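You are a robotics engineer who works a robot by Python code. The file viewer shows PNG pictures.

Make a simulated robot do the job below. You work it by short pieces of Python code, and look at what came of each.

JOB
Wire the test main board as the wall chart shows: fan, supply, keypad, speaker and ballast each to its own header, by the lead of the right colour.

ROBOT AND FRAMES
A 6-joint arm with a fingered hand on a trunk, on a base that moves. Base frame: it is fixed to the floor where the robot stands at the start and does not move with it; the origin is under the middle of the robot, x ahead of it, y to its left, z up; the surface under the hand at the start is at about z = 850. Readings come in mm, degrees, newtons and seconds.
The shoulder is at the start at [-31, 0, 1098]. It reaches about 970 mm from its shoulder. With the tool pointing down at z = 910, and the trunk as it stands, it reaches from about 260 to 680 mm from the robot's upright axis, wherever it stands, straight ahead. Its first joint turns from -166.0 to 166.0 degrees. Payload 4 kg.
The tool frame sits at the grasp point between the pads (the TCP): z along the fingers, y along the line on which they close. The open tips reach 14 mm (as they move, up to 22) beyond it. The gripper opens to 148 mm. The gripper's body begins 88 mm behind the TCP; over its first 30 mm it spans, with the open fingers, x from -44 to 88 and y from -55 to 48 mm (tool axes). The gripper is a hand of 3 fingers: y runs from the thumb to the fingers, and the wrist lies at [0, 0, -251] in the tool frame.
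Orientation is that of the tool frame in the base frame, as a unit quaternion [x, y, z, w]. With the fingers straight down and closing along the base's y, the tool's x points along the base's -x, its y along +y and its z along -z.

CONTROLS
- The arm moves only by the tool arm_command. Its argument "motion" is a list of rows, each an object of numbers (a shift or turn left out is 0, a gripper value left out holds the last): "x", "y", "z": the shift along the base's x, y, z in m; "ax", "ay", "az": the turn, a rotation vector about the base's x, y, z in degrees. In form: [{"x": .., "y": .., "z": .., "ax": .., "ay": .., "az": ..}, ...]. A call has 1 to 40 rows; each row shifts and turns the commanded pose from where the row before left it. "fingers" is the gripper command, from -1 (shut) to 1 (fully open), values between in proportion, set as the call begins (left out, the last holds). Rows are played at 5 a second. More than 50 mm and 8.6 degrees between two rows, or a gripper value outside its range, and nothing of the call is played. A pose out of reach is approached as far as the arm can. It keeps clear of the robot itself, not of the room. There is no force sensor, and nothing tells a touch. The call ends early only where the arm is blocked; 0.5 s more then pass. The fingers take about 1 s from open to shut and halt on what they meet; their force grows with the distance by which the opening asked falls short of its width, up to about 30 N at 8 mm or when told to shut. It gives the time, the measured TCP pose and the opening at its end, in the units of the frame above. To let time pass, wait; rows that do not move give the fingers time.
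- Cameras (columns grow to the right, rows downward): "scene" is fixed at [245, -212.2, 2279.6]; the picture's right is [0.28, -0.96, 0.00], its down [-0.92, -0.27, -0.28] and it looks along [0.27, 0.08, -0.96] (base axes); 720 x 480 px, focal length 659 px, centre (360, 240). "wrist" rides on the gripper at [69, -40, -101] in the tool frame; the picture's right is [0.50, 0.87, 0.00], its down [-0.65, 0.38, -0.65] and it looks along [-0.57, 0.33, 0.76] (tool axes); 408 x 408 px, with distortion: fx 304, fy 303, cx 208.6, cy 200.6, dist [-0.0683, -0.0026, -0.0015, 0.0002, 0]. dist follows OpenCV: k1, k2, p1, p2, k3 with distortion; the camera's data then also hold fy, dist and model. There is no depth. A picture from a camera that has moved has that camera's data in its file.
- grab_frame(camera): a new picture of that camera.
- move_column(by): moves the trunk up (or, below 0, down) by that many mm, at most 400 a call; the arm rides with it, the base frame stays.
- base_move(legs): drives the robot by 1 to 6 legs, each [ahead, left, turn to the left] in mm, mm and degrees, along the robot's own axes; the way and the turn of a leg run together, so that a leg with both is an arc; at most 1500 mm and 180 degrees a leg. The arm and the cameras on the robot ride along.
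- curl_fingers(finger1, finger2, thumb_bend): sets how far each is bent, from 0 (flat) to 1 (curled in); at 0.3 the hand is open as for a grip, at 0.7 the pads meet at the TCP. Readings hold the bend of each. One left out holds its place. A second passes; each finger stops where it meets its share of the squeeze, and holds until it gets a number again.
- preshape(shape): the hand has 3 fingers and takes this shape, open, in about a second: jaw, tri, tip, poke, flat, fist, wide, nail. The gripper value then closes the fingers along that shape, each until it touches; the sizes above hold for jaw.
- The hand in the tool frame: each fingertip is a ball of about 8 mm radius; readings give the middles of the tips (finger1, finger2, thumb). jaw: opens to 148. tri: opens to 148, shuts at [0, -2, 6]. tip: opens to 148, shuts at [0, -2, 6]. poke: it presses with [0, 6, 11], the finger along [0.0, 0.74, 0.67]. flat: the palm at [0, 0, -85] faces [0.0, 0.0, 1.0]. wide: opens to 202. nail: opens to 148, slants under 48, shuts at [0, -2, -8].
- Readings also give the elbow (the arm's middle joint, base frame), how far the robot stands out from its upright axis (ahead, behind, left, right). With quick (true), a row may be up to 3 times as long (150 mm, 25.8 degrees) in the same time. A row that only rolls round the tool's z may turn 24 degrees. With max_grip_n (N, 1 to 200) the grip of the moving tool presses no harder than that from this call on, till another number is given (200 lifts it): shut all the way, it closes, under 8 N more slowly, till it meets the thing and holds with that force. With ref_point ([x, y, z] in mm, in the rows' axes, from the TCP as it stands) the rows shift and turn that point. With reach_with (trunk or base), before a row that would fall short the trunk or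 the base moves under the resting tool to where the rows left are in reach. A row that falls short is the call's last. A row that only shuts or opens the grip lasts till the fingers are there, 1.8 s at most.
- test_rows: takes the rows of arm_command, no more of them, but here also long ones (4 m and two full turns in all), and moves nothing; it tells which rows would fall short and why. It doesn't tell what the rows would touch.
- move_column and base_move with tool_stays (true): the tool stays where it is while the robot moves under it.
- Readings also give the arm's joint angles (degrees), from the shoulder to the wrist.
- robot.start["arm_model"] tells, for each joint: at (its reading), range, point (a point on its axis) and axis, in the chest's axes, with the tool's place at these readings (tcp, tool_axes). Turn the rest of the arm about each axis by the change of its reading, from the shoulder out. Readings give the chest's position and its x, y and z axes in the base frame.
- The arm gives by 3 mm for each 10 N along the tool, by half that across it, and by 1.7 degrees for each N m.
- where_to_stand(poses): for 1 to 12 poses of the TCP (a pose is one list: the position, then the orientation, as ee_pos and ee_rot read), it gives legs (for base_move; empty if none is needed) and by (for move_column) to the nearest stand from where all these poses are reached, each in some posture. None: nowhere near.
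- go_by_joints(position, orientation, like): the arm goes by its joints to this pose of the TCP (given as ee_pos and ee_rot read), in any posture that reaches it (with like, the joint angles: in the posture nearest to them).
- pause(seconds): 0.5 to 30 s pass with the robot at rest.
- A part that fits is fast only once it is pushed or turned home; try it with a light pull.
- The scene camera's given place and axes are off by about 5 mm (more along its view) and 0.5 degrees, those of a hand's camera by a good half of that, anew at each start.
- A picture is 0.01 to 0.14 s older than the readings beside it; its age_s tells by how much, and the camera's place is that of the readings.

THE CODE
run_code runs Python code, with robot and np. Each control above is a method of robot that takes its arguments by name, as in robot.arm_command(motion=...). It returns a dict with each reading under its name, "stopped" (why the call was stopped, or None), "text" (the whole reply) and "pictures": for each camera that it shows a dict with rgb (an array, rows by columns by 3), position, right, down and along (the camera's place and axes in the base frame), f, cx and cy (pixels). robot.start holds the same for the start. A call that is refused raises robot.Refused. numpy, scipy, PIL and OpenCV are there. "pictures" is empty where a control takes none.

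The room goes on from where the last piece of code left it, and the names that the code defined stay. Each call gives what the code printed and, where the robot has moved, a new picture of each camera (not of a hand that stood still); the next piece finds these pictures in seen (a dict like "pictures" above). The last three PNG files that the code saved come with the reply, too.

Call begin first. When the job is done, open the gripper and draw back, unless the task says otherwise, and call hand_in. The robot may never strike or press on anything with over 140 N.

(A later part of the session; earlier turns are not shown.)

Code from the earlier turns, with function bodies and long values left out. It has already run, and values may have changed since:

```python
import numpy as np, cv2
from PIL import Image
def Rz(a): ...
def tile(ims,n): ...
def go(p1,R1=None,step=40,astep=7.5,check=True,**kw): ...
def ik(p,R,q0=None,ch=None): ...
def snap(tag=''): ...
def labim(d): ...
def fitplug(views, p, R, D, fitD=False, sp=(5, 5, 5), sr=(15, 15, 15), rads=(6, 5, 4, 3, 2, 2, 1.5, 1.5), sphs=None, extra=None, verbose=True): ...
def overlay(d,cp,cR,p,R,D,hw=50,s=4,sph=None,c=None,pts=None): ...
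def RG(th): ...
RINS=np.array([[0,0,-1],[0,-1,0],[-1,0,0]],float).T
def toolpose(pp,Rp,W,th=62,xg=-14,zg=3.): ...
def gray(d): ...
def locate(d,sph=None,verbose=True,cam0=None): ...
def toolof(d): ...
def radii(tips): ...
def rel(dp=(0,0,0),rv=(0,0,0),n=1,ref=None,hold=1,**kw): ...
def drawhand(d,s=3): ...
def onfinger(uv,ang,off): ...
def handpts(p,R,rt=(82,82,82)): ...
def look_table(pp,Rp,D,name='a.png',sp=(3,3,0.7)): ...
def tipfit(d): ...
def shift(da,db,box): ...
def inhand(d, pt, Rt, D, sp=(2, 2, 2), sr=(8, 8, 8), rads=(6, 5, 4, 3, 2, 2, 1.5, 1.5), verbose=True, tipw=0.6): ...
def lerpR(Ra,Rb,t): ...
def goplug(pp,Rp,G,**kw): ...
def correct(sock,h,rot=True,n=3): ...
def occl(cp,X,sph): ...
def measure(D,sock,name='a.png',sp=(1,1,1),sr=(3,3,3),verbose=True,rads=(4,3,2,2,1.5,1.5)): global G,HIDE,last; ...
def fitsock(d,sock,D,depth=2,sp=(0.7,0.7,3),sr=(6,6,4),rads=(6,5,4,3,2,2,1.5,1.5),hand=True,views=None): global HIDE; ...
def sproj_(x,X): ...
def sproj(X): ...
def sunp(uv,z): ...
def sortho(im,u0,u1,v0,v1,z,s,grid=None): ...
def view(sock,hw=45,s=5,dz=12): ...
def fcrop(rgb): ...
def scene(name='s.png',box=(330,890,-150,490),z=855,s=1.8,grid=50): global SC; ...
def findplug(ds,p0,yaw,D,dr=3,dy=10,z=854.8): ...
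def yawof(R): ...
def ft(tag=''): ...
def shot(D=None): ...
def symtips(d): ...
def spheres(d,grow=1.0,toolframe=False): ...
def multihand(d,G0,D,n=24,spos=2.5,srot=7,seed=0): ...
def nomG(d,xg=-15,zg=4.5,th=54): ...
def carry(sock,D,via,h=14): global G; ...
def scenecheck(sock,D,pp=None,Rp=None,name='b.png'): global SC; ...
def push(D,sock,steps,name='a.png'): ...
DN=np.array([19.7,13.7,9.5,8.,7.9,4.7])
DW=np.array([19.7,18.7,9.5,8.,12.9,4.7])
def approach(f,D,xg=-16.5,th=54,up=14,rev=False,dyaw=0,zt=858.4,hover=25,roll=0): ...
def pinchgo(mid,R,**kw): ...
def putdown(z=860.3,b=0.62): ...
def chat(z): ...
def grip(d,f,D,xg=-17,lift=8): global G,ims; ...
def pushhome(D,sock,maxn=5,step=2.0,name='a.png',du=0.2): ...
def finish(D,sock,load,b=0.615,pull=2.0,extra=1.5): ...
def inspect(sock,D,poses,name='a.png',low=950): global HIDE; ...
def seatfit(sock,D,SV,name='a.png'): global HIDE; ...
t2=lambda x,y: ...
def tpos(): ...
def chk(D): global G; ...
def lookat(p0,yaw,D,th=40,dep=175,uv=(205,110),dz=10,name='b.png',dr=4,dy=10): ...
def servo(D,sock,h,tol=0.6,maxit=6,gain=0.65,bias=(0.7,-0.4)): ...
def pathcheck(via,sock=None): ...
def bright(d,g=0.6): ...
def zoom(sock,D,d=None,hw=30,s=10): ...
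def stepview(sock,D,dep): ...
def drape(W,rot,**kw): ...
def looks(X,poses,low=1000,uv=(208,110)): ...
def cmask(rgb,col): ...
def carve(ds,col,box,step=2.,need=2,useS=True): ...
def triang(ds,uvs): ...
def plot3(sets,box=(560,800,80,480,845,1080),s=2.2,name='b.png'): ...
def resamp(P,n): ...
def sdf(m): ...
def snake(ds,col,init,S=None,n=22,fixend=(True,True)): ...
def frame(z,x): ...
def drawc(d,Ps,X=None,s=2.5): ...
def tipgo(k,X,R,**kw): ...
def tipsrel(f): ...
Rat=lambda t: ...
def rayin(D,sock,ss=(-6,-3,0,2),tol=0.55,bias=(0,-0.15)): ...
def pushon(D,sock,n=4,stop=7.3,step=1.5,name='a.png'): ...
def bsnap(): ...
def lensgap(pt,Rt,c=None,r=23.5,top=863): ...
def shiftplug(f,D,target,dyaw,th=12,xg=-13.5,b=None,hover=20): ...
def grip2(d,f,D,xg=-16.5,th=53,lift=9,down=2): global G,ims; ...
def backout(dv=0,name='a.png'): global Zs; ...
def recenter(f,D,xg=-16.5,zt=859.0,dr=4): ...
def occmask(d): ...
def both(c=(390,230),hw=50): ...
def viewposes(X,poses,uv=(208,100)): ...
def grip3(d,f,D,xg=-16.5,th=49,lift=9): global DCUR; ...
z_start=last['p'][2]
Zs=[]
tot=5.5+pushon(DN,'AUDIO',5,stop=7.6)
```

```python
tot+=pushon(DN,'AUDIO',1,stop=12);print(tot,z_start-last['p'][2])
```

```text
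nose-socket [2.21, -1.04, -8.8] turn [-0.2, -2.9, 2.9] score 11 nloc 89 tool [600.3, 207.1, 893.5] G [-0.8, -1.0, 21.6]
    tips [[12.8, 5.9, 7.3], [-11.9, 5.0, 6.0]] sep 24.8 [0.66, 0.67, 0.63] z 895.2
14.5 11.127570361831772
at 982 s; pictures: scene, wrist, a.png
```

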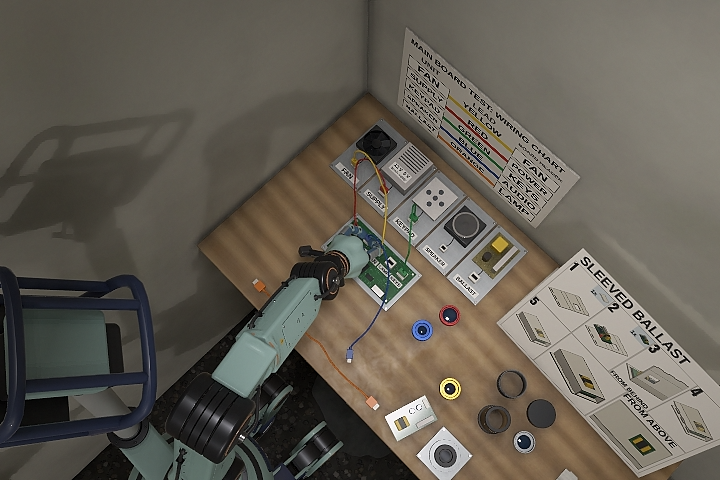

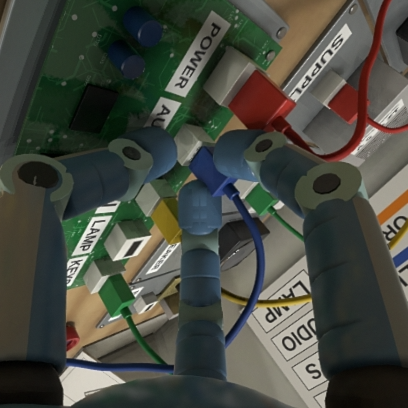

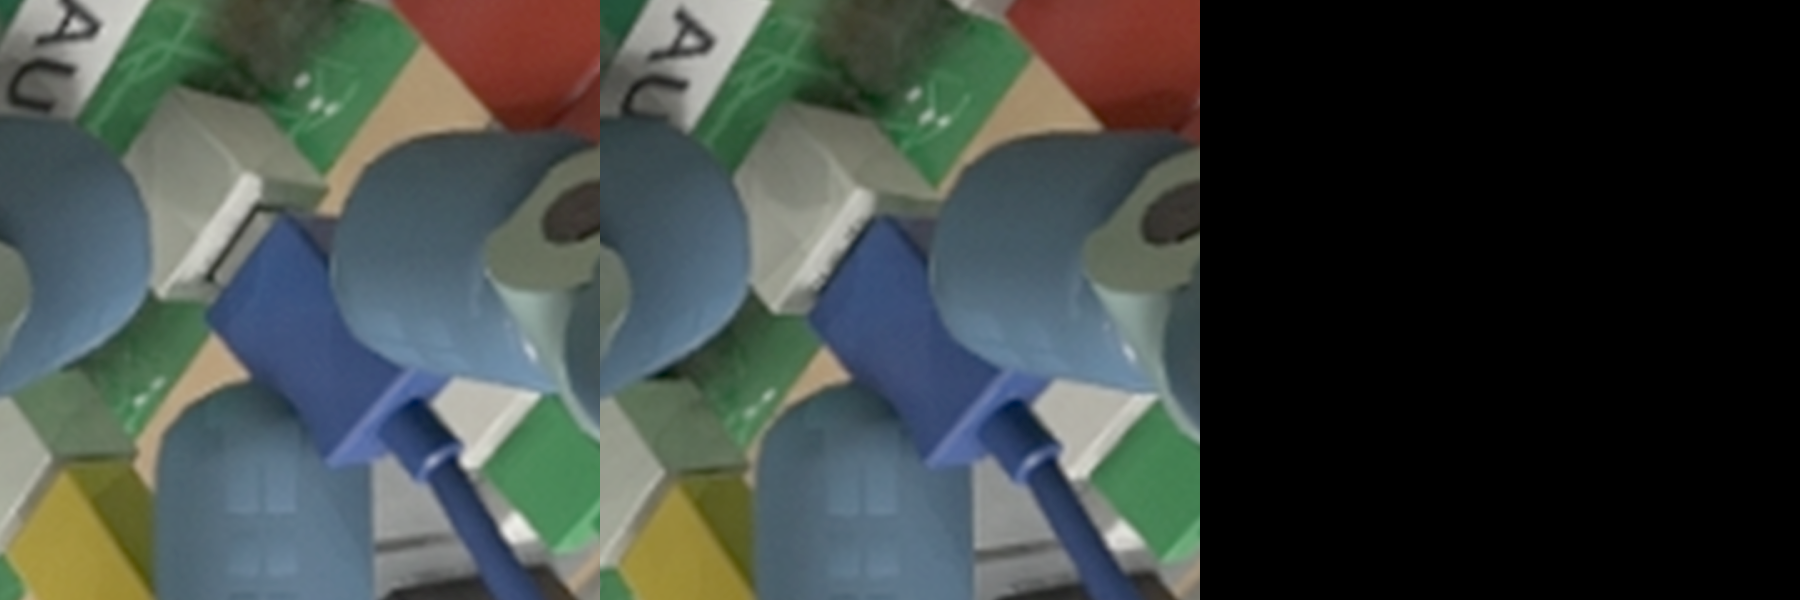

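```python
finish(DN,'AUDIO',3.4,b=0.64,pull=1.5,extra=1.5)
```

```text
nose-socket [2.16, -1.05, -9.29] turn [0.2, -2.9, 3.0] score 10 nloc 101 tool [600.4, 207.4, 893.0] G [-1.0, -1.0, 21.5]
nose-socket [2.2, -1.13, -7.84] turn [1.3, -3.2, 2.9] score 6 nloc 100 tool [601.0, 208.1, 894.7] G [-1.5, -1.6, 21.3]
open tips [[14.8, -1.1, 7.9], [-14.4, 1.3, 8.0]] sep 29.3 [0.67, 0.66, 0.63] z 893.2
tool [600.8, 208.1, 893.7] tips [[14.8, -1.1, 7.9], [-14.4, 1.3, 8.0]] [0.67, 0.66, 0.63]
fit: n 29 score 24.2 med 0.15 sd [0.41, 0.28, 0.46, 1.3, 1.59, 2.97]
AUDIO nose-socket [0.13, 0.21, -8.0] lean [-0.9, 1.6, -0.6] tips [[-10.4, -13.3, 8.4], [-10.5, 15.4, 2.7], [2.5, 2.9, 23.5]]
at 986 s; pictures: scene, wrist, a.png
```

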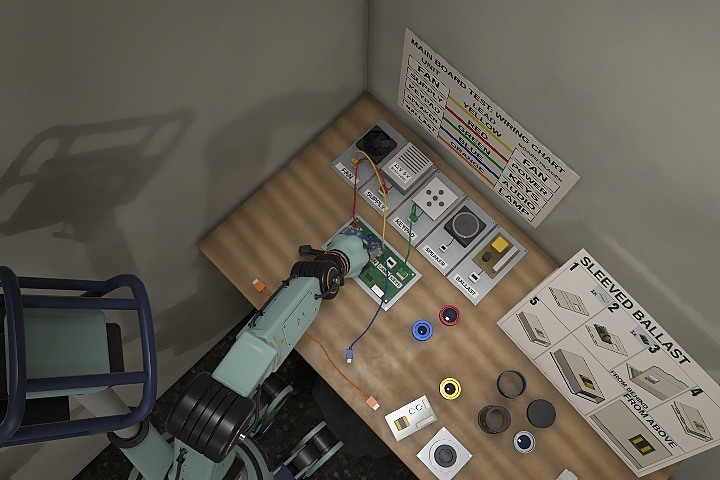

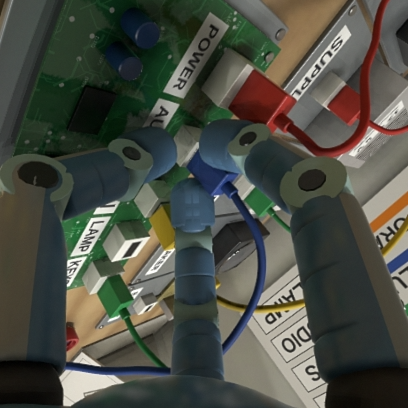

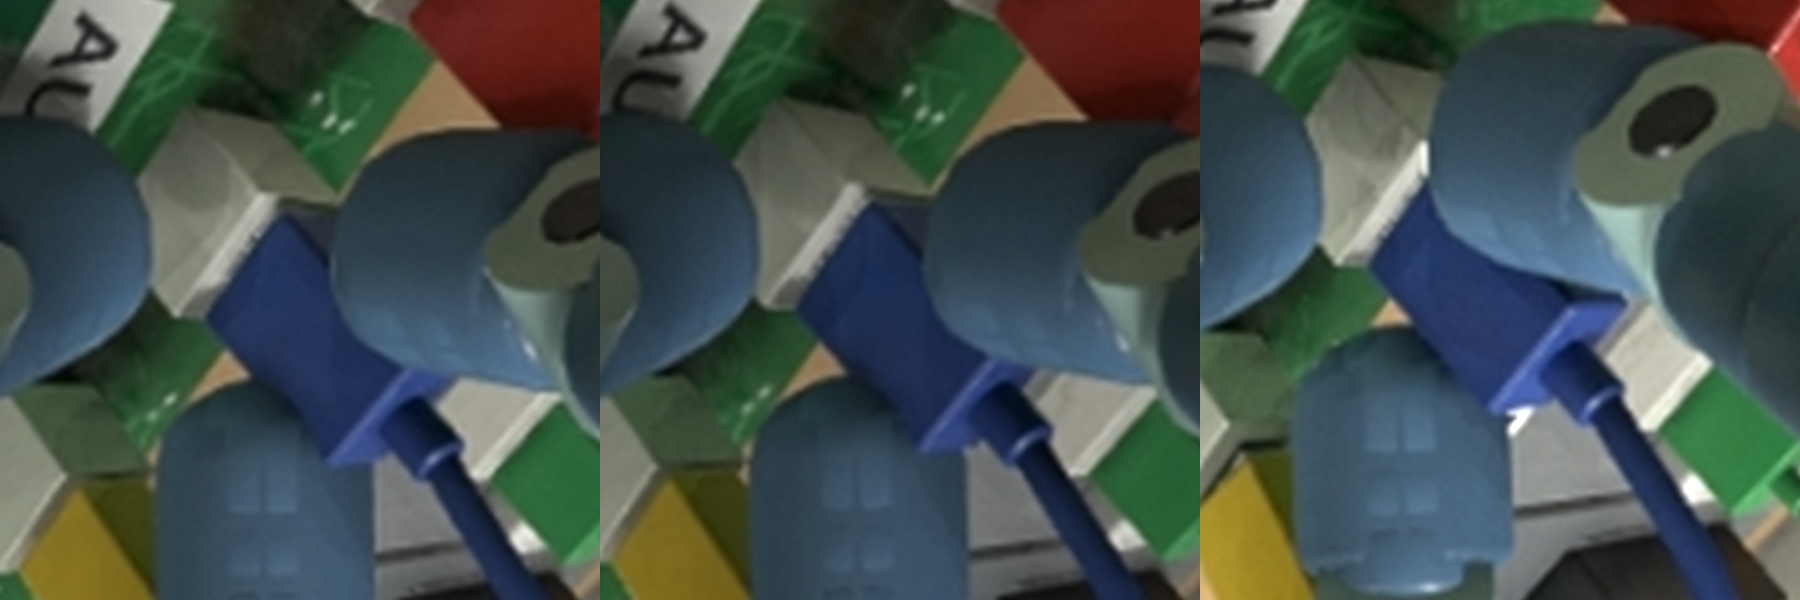

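```python
print(np.round(last['R'],2) if 'R' in last else last.keys())
ims=[]
for dp in ([-4,0,5],[-6,0,6],[-8,1,8]):
    rel(dp)
    d=snap() if 'snap' in globals() else None
    ims.append(d['rgb'] if isinstance(d,dict) and 'rgb' in d else None)
    print(last['p'])
from PIL import Image
Image.fromarray(np.hstack([np.array(Image.fromarray(i).resize((612,612),Image.BICUBIC)) for i in ims])).save('a.png')
```

```text
[[-0.1  0.8  0.6]
 [ 1.   0.1  0.1]
 [ 0.   0.6 -0.8]]
[601.  208.1 894.7]
[601.  208.1 894.7]
[601.  208.1 894.7]
at 989 s; pictures: scene, wrist, a.png
```

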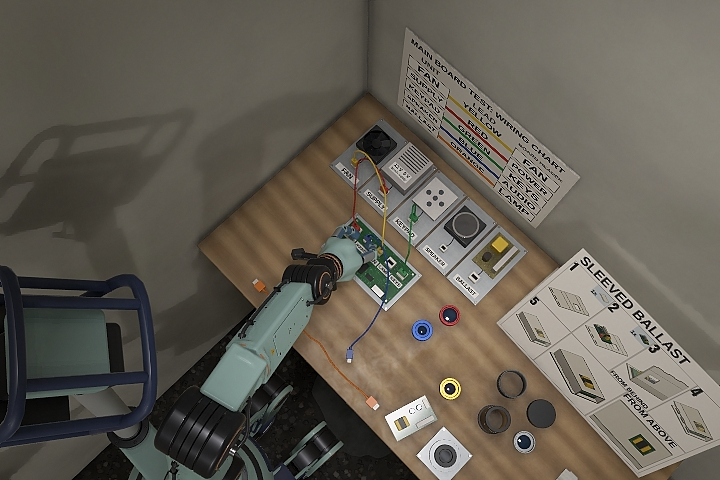

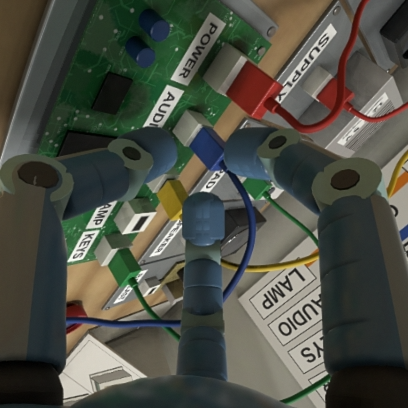

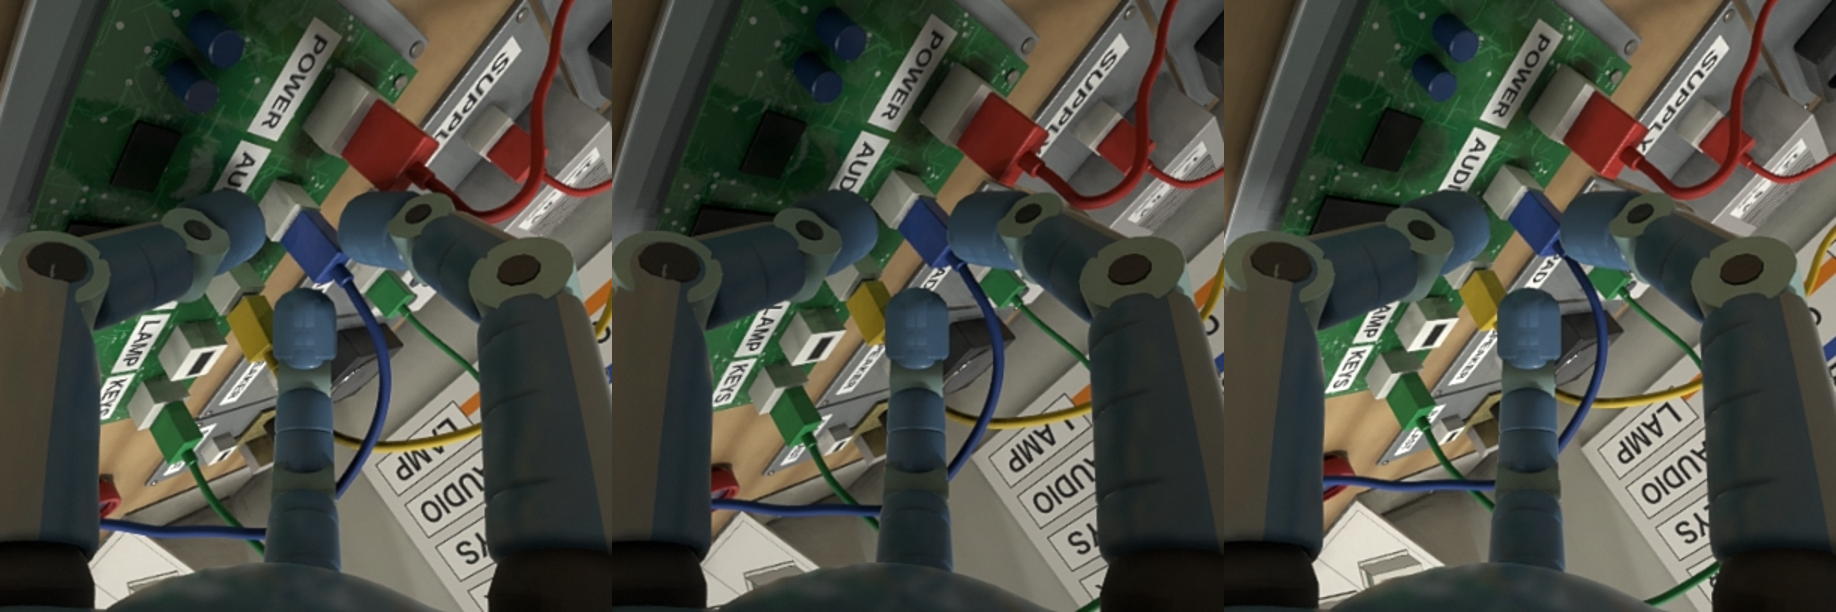

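```python
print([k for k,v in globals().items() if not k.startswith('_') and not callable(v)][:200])
print(d.keys())
def strip(steps,name='a.png',s=612):
    ims=[]
    for dp in steps:
        rel(dp)
        d=snap()
        ims.append(d['rgb']); print(np.round(d['p'],1) if 'p' in d else '')
    Image.fromarray(np.hstack([np.array(Image.fromarray(i).resize((s,s),Image.BICUBIC)) for i in ims])).save(name)
    return d
d=strip([[-12,1,2],[-12,2,2],[-12,2,2]])
```

```text
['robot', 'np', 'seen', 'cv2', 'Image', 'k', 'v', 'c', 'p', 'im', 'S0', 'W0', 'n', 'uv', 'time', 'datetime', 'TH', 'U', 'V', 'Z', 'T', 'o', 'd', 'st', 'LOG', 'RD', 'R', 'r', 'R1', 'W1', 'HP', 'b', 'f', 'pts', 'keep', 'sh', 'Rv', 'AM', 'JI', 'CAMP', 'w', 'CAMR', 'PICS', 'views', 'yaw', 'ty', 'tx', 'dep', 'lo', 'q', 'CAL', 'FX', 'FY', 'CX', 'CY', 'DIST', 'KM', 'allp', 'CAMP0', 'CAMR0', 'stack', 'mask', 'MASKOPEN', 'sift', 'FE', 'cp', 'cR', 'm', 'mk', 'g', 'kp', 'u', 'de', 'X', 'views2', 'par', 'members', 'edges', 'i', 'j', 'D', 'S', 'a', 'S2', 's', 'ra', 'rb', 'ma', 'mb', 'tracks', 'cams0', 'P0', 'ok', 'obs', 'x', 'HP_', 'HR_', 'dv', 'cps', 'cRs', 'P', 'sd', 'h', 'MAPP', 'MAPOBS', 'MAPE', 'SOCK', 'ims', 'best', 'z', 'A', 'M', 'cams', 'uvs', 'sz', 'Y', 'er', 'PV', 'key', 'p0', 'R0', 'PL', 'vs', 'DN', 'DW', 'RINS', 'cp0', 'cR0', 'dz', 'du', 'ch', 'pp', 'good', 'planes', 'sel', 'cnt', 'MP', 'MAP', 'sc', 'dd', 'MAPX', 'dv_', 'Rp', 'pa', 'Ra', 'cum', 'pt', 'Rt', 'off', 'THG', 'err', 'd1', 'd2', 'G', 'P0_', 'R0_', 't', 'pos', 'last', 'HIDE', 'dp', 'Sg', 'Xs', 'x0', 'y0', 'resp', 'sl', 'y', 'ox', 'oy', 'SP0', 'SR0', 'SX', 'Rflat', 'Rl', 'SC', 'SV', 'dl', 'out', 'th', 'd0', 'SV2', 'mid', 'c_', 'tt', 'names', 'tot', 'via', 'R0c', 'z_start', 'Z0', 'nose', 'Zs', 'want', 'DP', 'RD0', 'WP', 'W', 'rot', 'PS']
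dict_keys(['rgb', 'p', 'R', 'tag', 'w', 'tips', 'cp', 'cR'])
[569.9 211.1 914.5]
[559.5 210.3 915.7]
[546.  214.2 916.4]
at 991 s; pictures: scene, wrist, a.png
```

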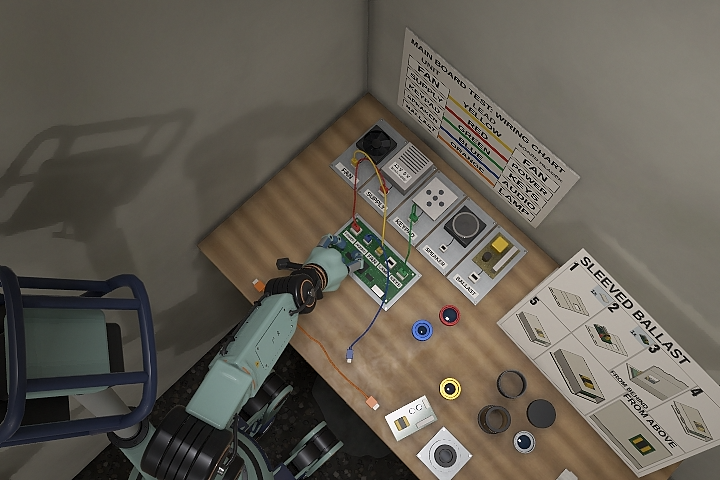

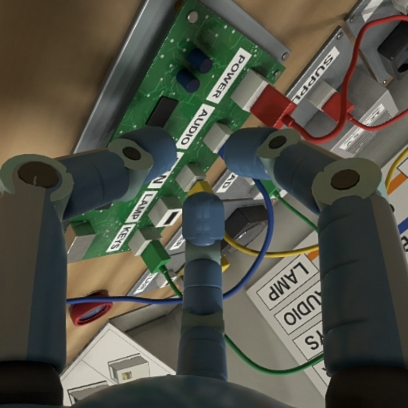

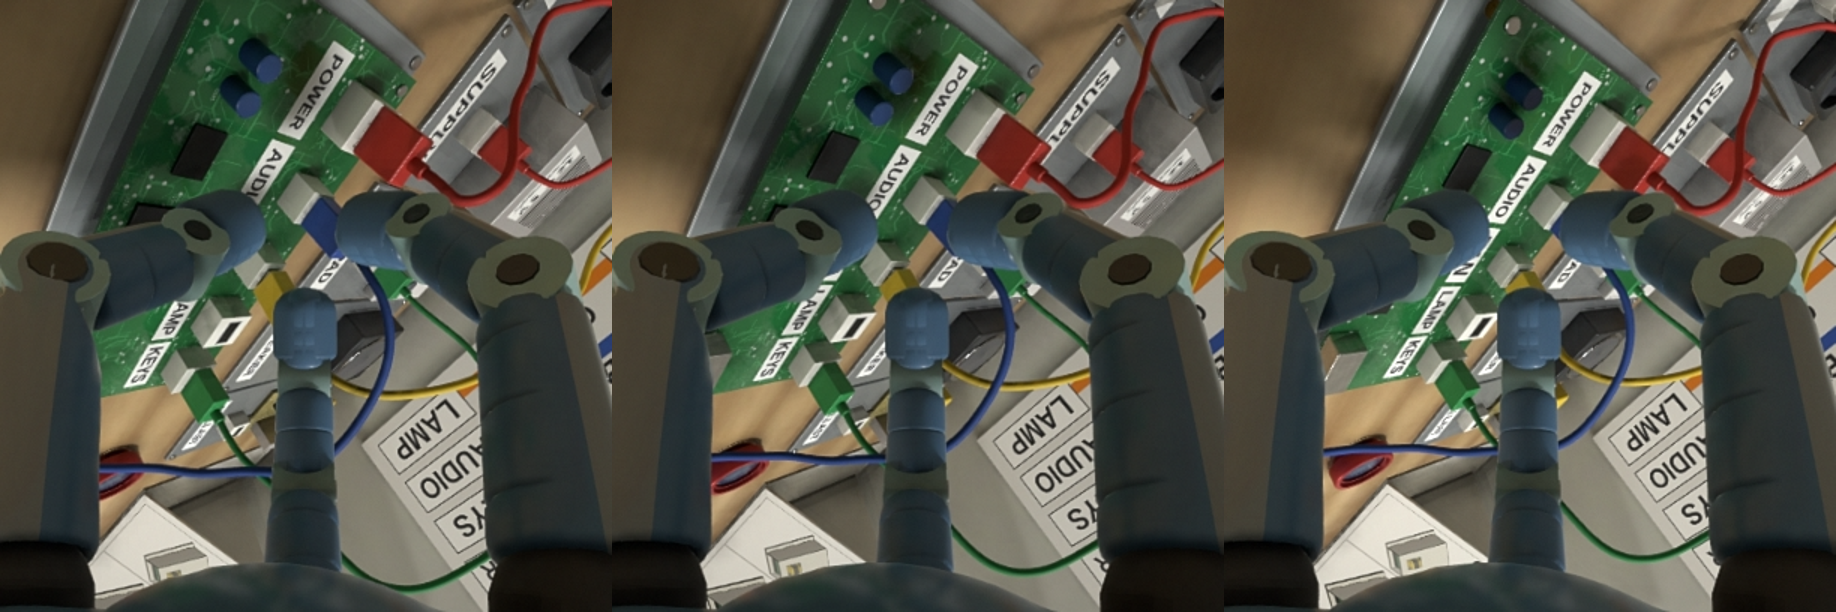

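```python
d=strip([[-15,12,5],[-10,10,30],[0,0,45]])
print(d['p'])
```

```text
[534.1 225.3 923. ]
[522.1 236.5 950.7]
[522.9 237.3 996.8]
[522.9 237.3 996.8]
at 993 s; pictures: scene, wrist, a.png
```

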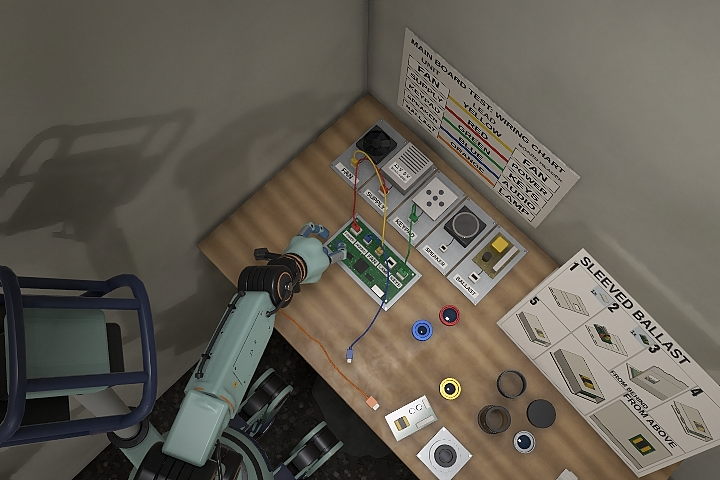

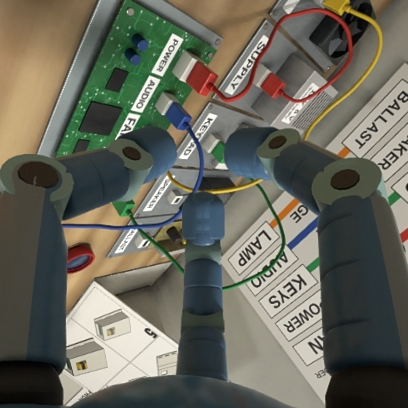

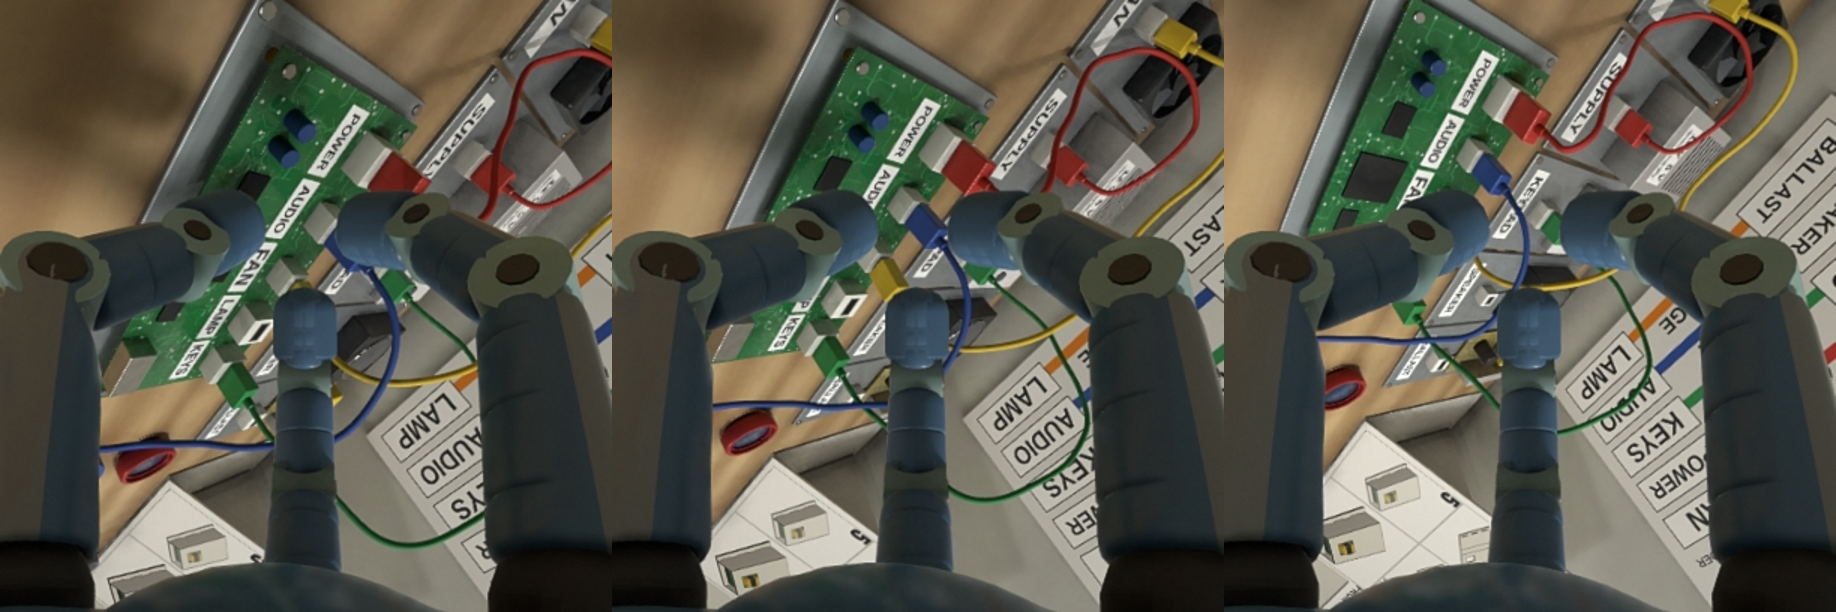

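```python
o=scene('b.png')
print(RINS, DN, DW)
```

```text
[[ 0.  0. -1.]
 [ 0. -1.  0.]
 [-1.  0.  0.]] [19.7 13.7  9.5  8.   7.9  4.7] [19.7 18.7  9.5  8.  12.9  4.7]
at 993 s; pictures: b.png
```

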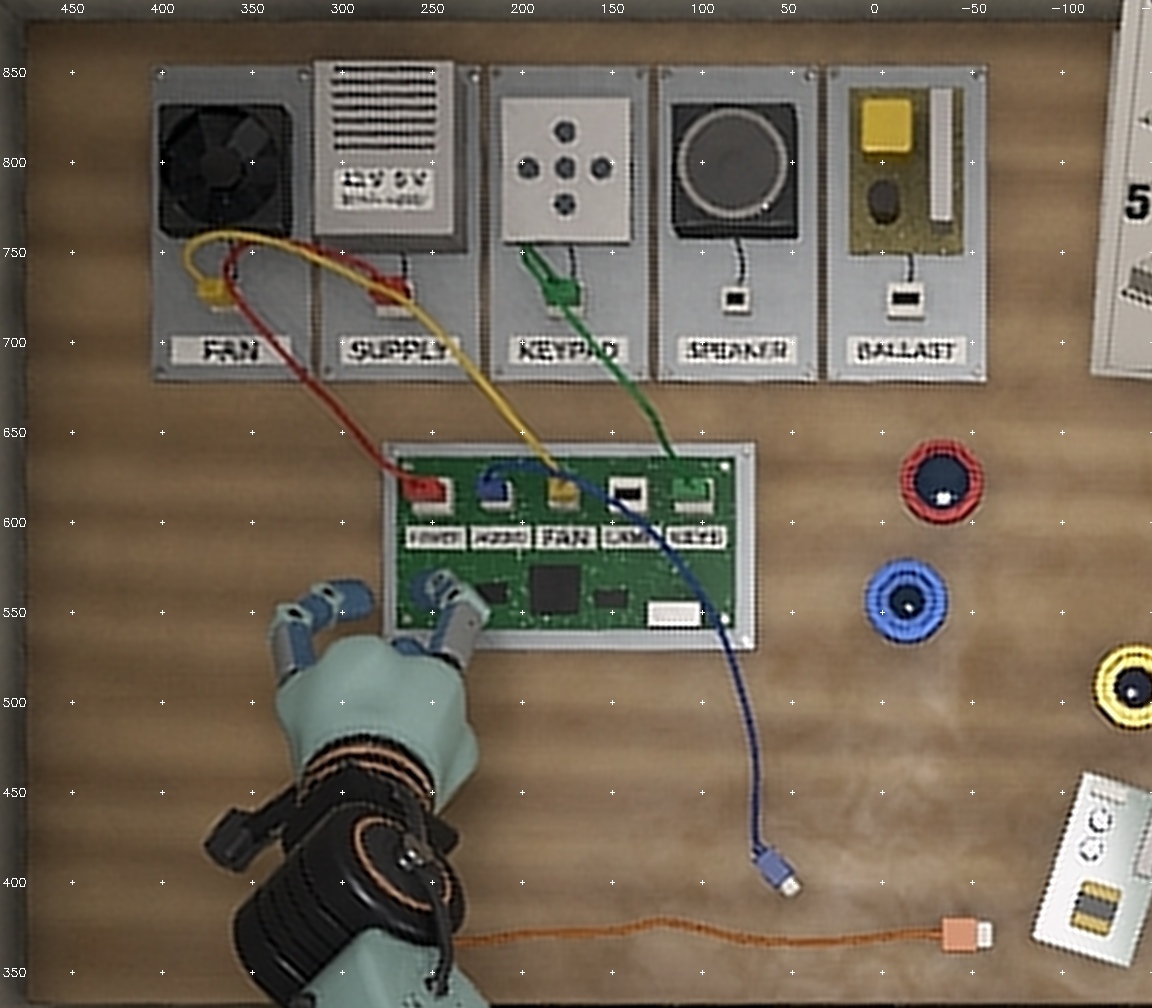

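```python
for pos in ([400,53],[440,40],[460,20],[470,60]):
  for yaw in (-139,-130,-120,-110,-100,-90):
    Rp=Rz(yaw)
    pt,Rt=toolpose(np.array([pos[0],pos[1],855.]),Rp,13.7,th=50,xg=-17)
    r=ik(pt,Rt)
    print(pos,yaw,[np.round(x,1) if hasattr(x,'__len__') else round(float(x),2) for x in r])
print([ (j['range']) for j in robot.start['arm_model']['joints']] if 'joints' in robot.start['arm_model'] else robot.start['arm_model'])
```

```text
[400, 53] -139 [array([-11.9,  21.3,   0. ,  97.3, -23.9,  95.3, -20.1]), 0.0]
[400, 53] -130 [array([-15.2,  19.3,   0. , 101.3, -28.5,  92.3, -22.9]), 0.0]
[400, 53] -120 [array([-18.7,  16.8,   0. , 106.2, -33.6,  88.6, -25.6]), 0.0]
[400, 53] -110 [array([-22. ,  13.9,   0. , 111.7, -38.8,  84.6, -27.9]), 0.0]
[400, 53] -100 [array([-25. ,  10.8,   0. , 117.4, -44.2,  80.5, -29.8]), 0.0]
[400, 53] -90 [array([-27.8,   7.5,   0. , 123.5, -49.9,  76.4, -31.4]), 0.0]
[440, 40] -139 [array([ -9.7,  26.1,   0. ,  88.3, -25.3,  98.3, -23.8]), 0.0]
[440, 40] -130 [array([-12.6,  23.7,   0. ,  92.9, -30. ,  94.6, -26.8]), 0.0]
[440, 40] -120 [array([-15.8,  20.8,   0. ,  98.6, -35.1,  90.1, -29.7]), 0.0]
[440, 40] -110 [array([-18.7,  17.7,   0. , 104.6, -40.3,  85.4, -32.1]), 0.0]
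[440, 40] -100 [array([-21.3,  14.3,   0. , 111. , -45.8,  80.6, -34.1]), 0.0]
[440, 40] -90 [array([-23.5,  10.7,   0. , 117.5, -51.5,  75.6, -35.8]), 0.0]
[460, 20] -139 [array([ -7.3,  28.3,   0. ,  83.9, -26.8,  99.3, -26.7]), 0.0]
[460, 20] -130 [array([-10. ,  25.7,   0. ,  89. , -31.3,  95.1, -29.8]), 0.0]
[460, 20] -120 [array([-13. ,  22.5,   0. ,  95.2, -36.4,  90.1, -32.7]), 0.0]
[460, 20] -110 [array([-15.6,  19.1,   0. , 101.6, -41.7,  84.9, -35.1]), 0.0]
[460, 20] -100 [array([-18. ,  15.5,   0. , 108.4, -47.1,  79.5, -37. ]), 0.0]
[460, 20] -90 [array([-19.9,  11.8,   0. , 115.2, -53. ,  74.1, -38.6]), 0.0]
[470, 60] -139 [array([-11.2,  30.8,   0. ,  79.5, -24.9, 102.6, -24.2]), 0.0]
[470, 60] -130 [array([-14. ,  28.3,   0. ,  84.4, -29.5,  98.6, -27.7]), 0.0]
[470, 60] -120 [array([-17. ,  25.3,   0. ,  90.5, -34.6,  93.8, -30.9]), 0.0]
[470, 60] -110 [array([-19.8,  22. ,   0. ,  96.9, -39.7,  88.7, -33.6]), 0.0]
[470, 60] -100 [array([-22.3,  18.5,   0. , 103.6, -45. ,  83.4, -35.8]), 0.0]
[470, 60] -90 [array([-24.4,  14.8,   0. , 110.4, -50.6,  78. , -37.6]), 0.0]
{'at': [52.08, 2.48, 0.0, 103.87, 7.54, 68.32, -144.55], 'range': [[-164.0, 164.0], [-84.0, 118.0], [0.0, 0.0], [2.0, 147.0], [-164.0, 164.0], [-115.0, 115.0], [-172.0, 172.0]], 'point': [[30.0, 0.0, -167.5], [30.0, 0.0, 0.0], [33.0, -3.8, 112.2], [63.3, -42.8, 372.4], [135.1, -134.9, 377.7], [273.7, -312.8, 311.6], [284.5, -312.8, 242.4]], 'axis': [[0.0, 0.0, -1.0], [0.7888, 0.6146, 0.0], [0.0, 0.0, 0.0], [0.7888, 0.6146, 0.0], [0.5897, -0.7569, -0.2816], [0.8047, 0.5801, 0.1259], [0.1546, 0.0, -0.988]], 'slides': [False, False, False, False, False, False, False], 'tcp': [312.5, -312.8, 63.9], 'tool_axes': [[-0.988, -0.0002, -0.1546], [-0.0002, 1.0, -0.0001], [0.1546, 0.0, -0.988]]}
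at 993 s; pictures: none, as the robot has not moved
```

```python
d=snap();print(d['p'])
r=robot.arm_command(motion=[{}]*3,fingers=0.0,max_grip_n=200)
go(np.array([480,200,1050.]),d['R'])
Rn=Rz(-139)@RG(12)
go(np.array([430,110,1040.]),Rn)
d,f=lookat([405,57],-139,DN,th=20)
print(f.keys() if isinstance(f,dict) else f)
```

```text
[522.9 237.3 996.8]
look [430.6  75.7 924.4] [907. 197. 560.] (array([ -6.5,   2.4,   0. , 103.2, -12.8,  78.8, -30. ]), np.float64(1.64452733767481e-13))
found [400.8  52.4 854.6] [-139.4   -0.6    0.8] score 71
grasp [413.5  63.3 868.1] [846. 260. 633.] (array([-12.2,  24.1,   0. ,  95. , -24.8,  98.9, -19.5]), np.float64(2.9621107069001497e-13))
(array([400.8,  52.4, 854.6]), array([[-0.8,  0.7, -0. ],
       [-0.7, -0.8,  0. ],
       [ 0. ,  0. ,  1. ]]), array([19.7, 13.7,  9.5,  8. ,  7.9,  4.7]), np.float64(70.97587197731352))
at 999 s; pictures: scene, wrist, b.png
```

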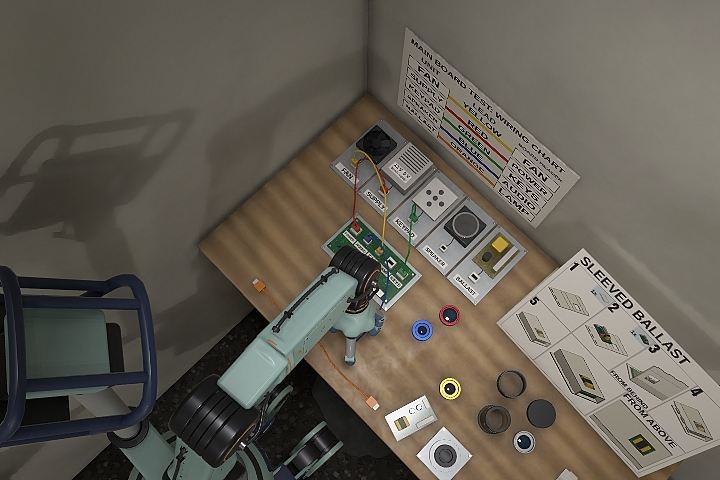

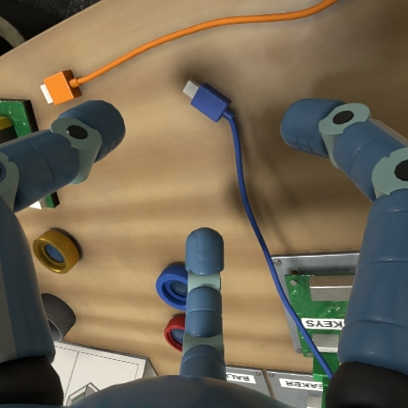

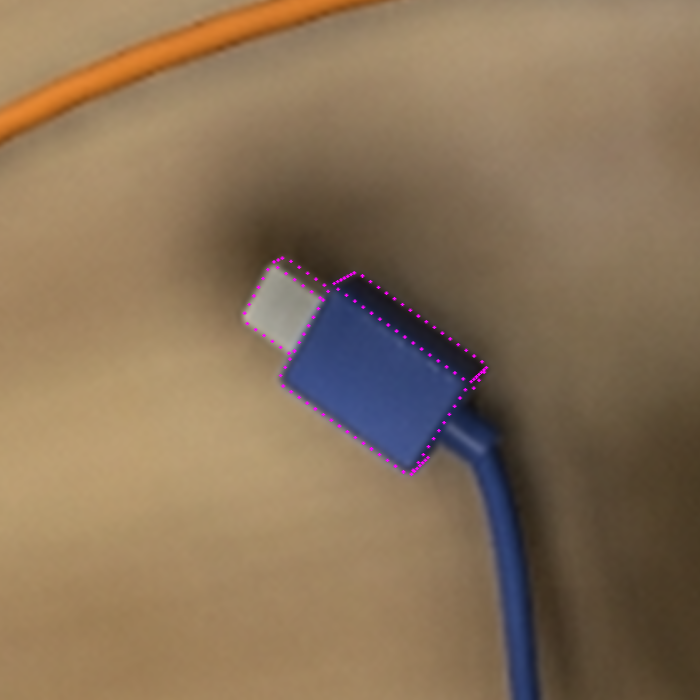

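```python
d,f=shiftplug(f,DN,[412,-10],-12,th=12)
```

```text
fit: n 64 score 51.3 med 0.22 sd [0.27, 0.23, 0.6, 0.93, 0.92, 0.76]
plug [400.8  52.6 855. ] -138.7 tips [[-13.0, -17.3, 18.3], [-12.5, 18.8, 18.0]] z 873.2 move [  0.1   1.  -10.8]
fit: n 58 score 42.7 med 0.19 sd [0.29, 0.24, 0.58, 0.94, 0.92, 0.81]
plug [400.1  53.6 855.2] -139.0 tips [[-13.2, -17.1, 6.8], [-12.8, 19.0, 6.5]] z 861.9 move [-0.2  1.1 -3.5]
fit: n 53 score 42.6 med 0.14 sd [0.29, 0.22, 0.55, 0.93, 0.91, 0.83]
plug [400.2  53.4 855.3] -138.9 tips [[-12.7, -17.8, 4.3], [-12.3, 17.5, 4.0]] z 859.4 move [ 0.9  0.5 -1. ]
pinch tips [[13.0, 6.9, 8.6], [-13.0, 7.5, 8.0]] sep 26.0 [0.65, 0.66, 0.63] z 868.0
 tips [[14.2, 8.1, 12.6], [-12.0, 6.2, 12.3]] sep 26.3 [0.63, 0.64, 0.63] z 873.4
 tips [[14.5, 6.9, 11.8], [-11.9, 6.1, 12.3]] sep 26.4 [0.63, 0.64, 0.63] z 874.6
z 862.207706991966
open tips [[22.5, 12.2, 6.4], [-21.8, 12.7, 6.4]] sep 44.3 [0.6, 0.6, 0.63] z 872.1
found [412.8 -10.3 854.9] [-150.3   -0.2    1.2] score 65
at 1014 s; pictures: scene, wrist, a.png
```

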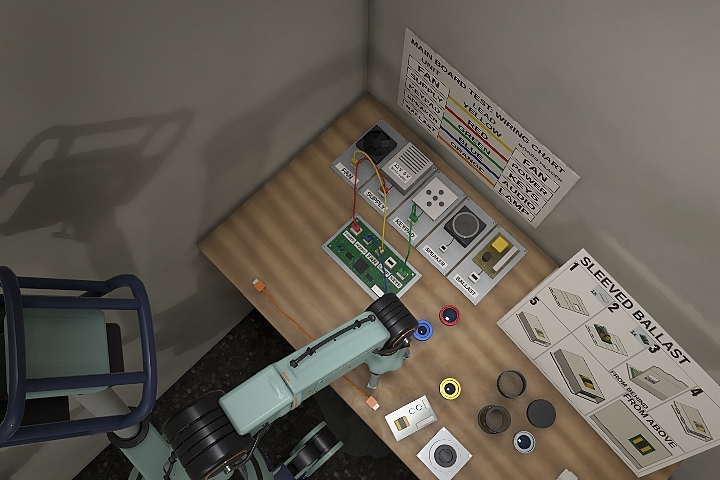

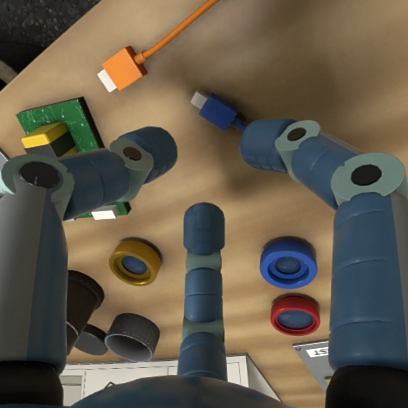

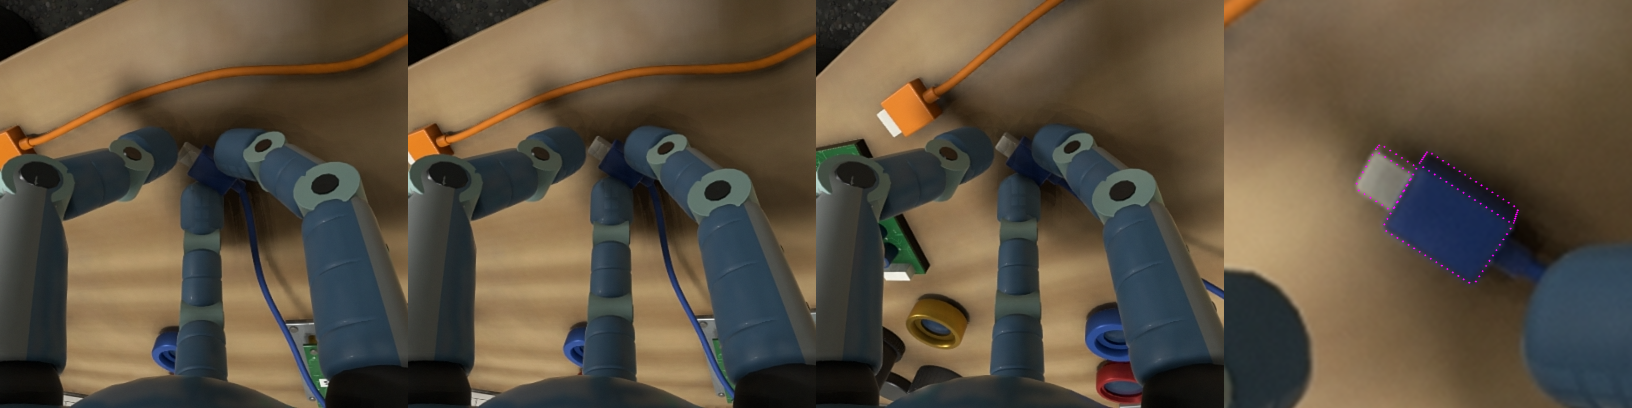

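```python
rel([0,0,25]); r=robot.arm_command(motion=[{}]*3,fingers=0.0,max_grip_n=200)
d,f=lookat(f[0][:2],-150,DN,th=35,dep=190)
o=scene('a.png')
```

```text
look [456.1  18.2 928.9] [909. 155. 646.] (array([ -0.3,  15.6,   0. ,  87.3, -16.6,  95.4, -26.5]), np.float64(1.211837031111902e-11))
found [411.7 -10.5 854.6] [-150.1   -0.2    1.1] score 68
grasp [426.3  -2.1 868. ] [846. 164. 667.] (array([ -1.2,  26.9,   0. ,  89.3, -23.4, 100.7, -22.1]), np.float64(1.157938610376859e-11))
at 1017 s; pictures: scene, wrist, b.png, a.png
```

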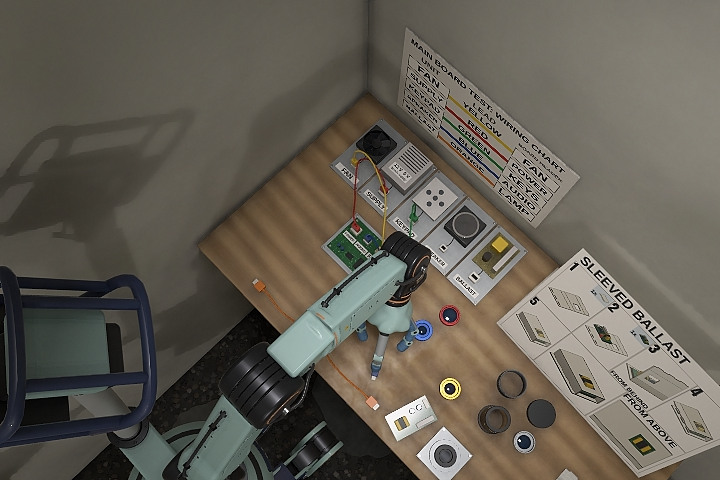

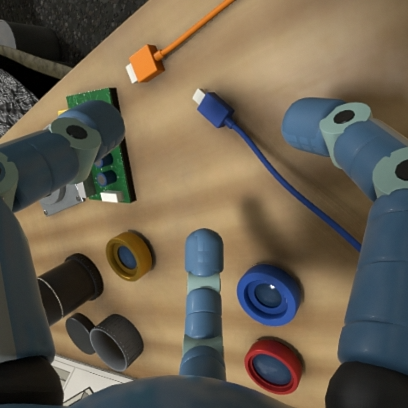

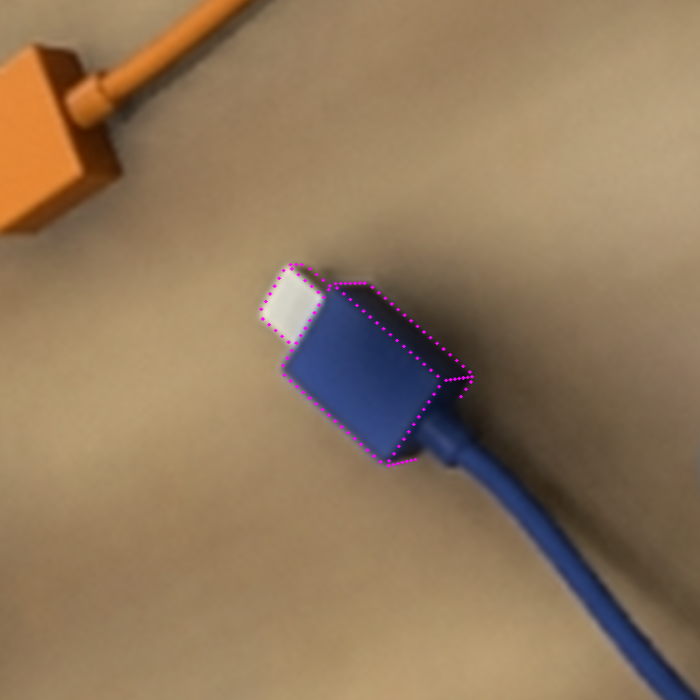

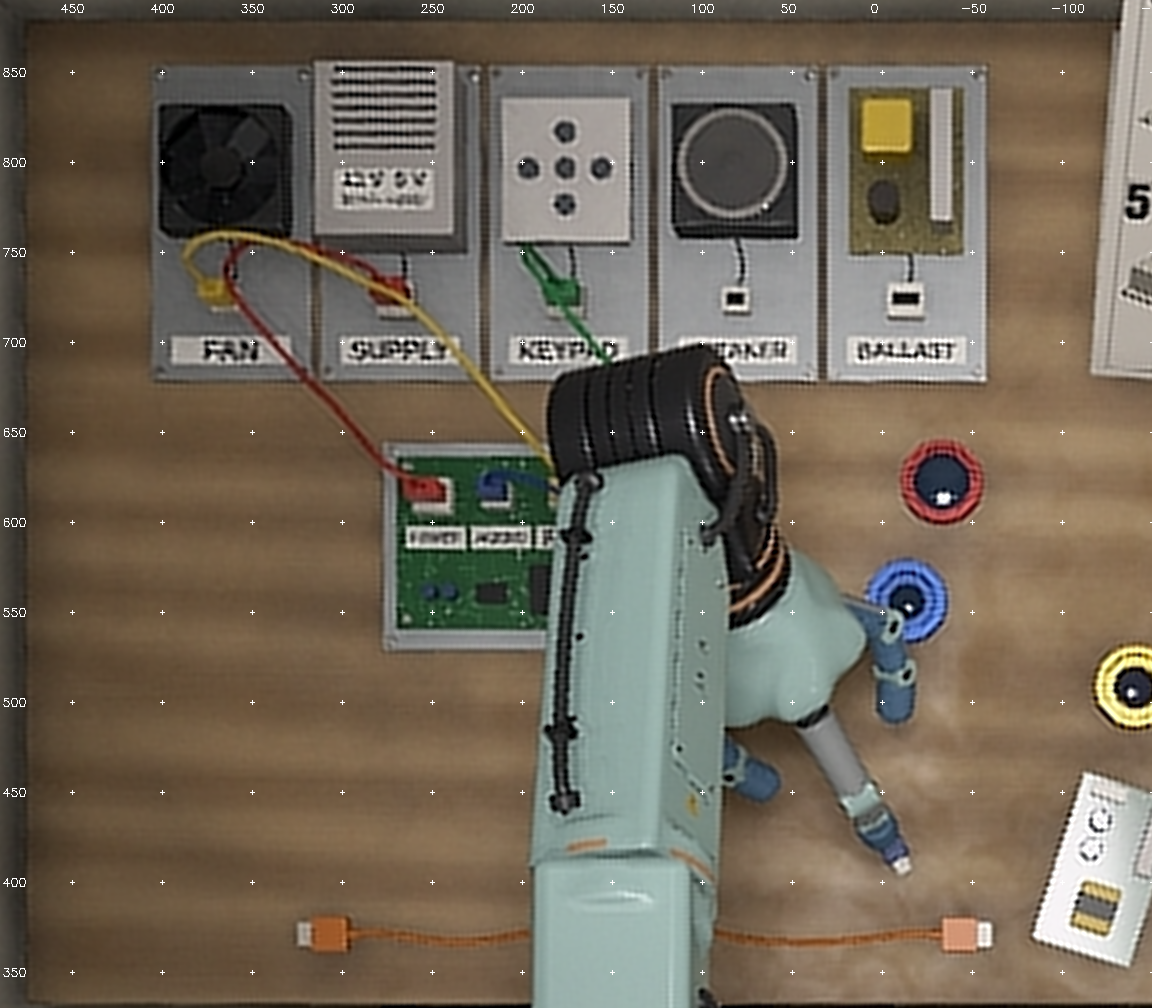

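```python
pt,Rt=toolpose(f[0],f[1],13.7,th=50,xg=-17)
print(lensgap(pt,Rt,c=np.array([554,-15.])))
d,f=approach(f,DN,xg=-17,th=50,zt=860)
```

```text
30.66795719527638
fit: n 44 score 33.8 med 0.26 sd [0.17, 0.52, 0.62, 0.95, 0.87, 1.0]
plug [411.9 -10.8 854.7] -150.2 tips [[-14.7, -16.8, 16.9], [-14.5, 19.9, 17.1]] z 871.6 move [ 1.3  2.5 -7.6]
fit: n 53 score 41.4 med 0.18 sd [0.19, 0.54, 0.6, 0.89, 0.85, 0.88]
plug [411.8 -10.6 854.5] -150.4 tips [[-17.4, -18.8, 10.0], [-17.4, 17.9, 10.1]] z 864.4 move [-0.1 -0.6 -4.4]
fit: n 60 score 46.3 med 0.17 sd [0.19, 0.53, 0.57, 0.84, 0.81, 0.81]
plug [412.3  -9.8 854.1] -149.8 tips [[-17.5, -18.7, 5.0], [-17.1, 18.0, 5.0]] z 859.1 move [-0.  -0.5  0.9]
at 1023 s; pictures: scene, wrist, a.png
```

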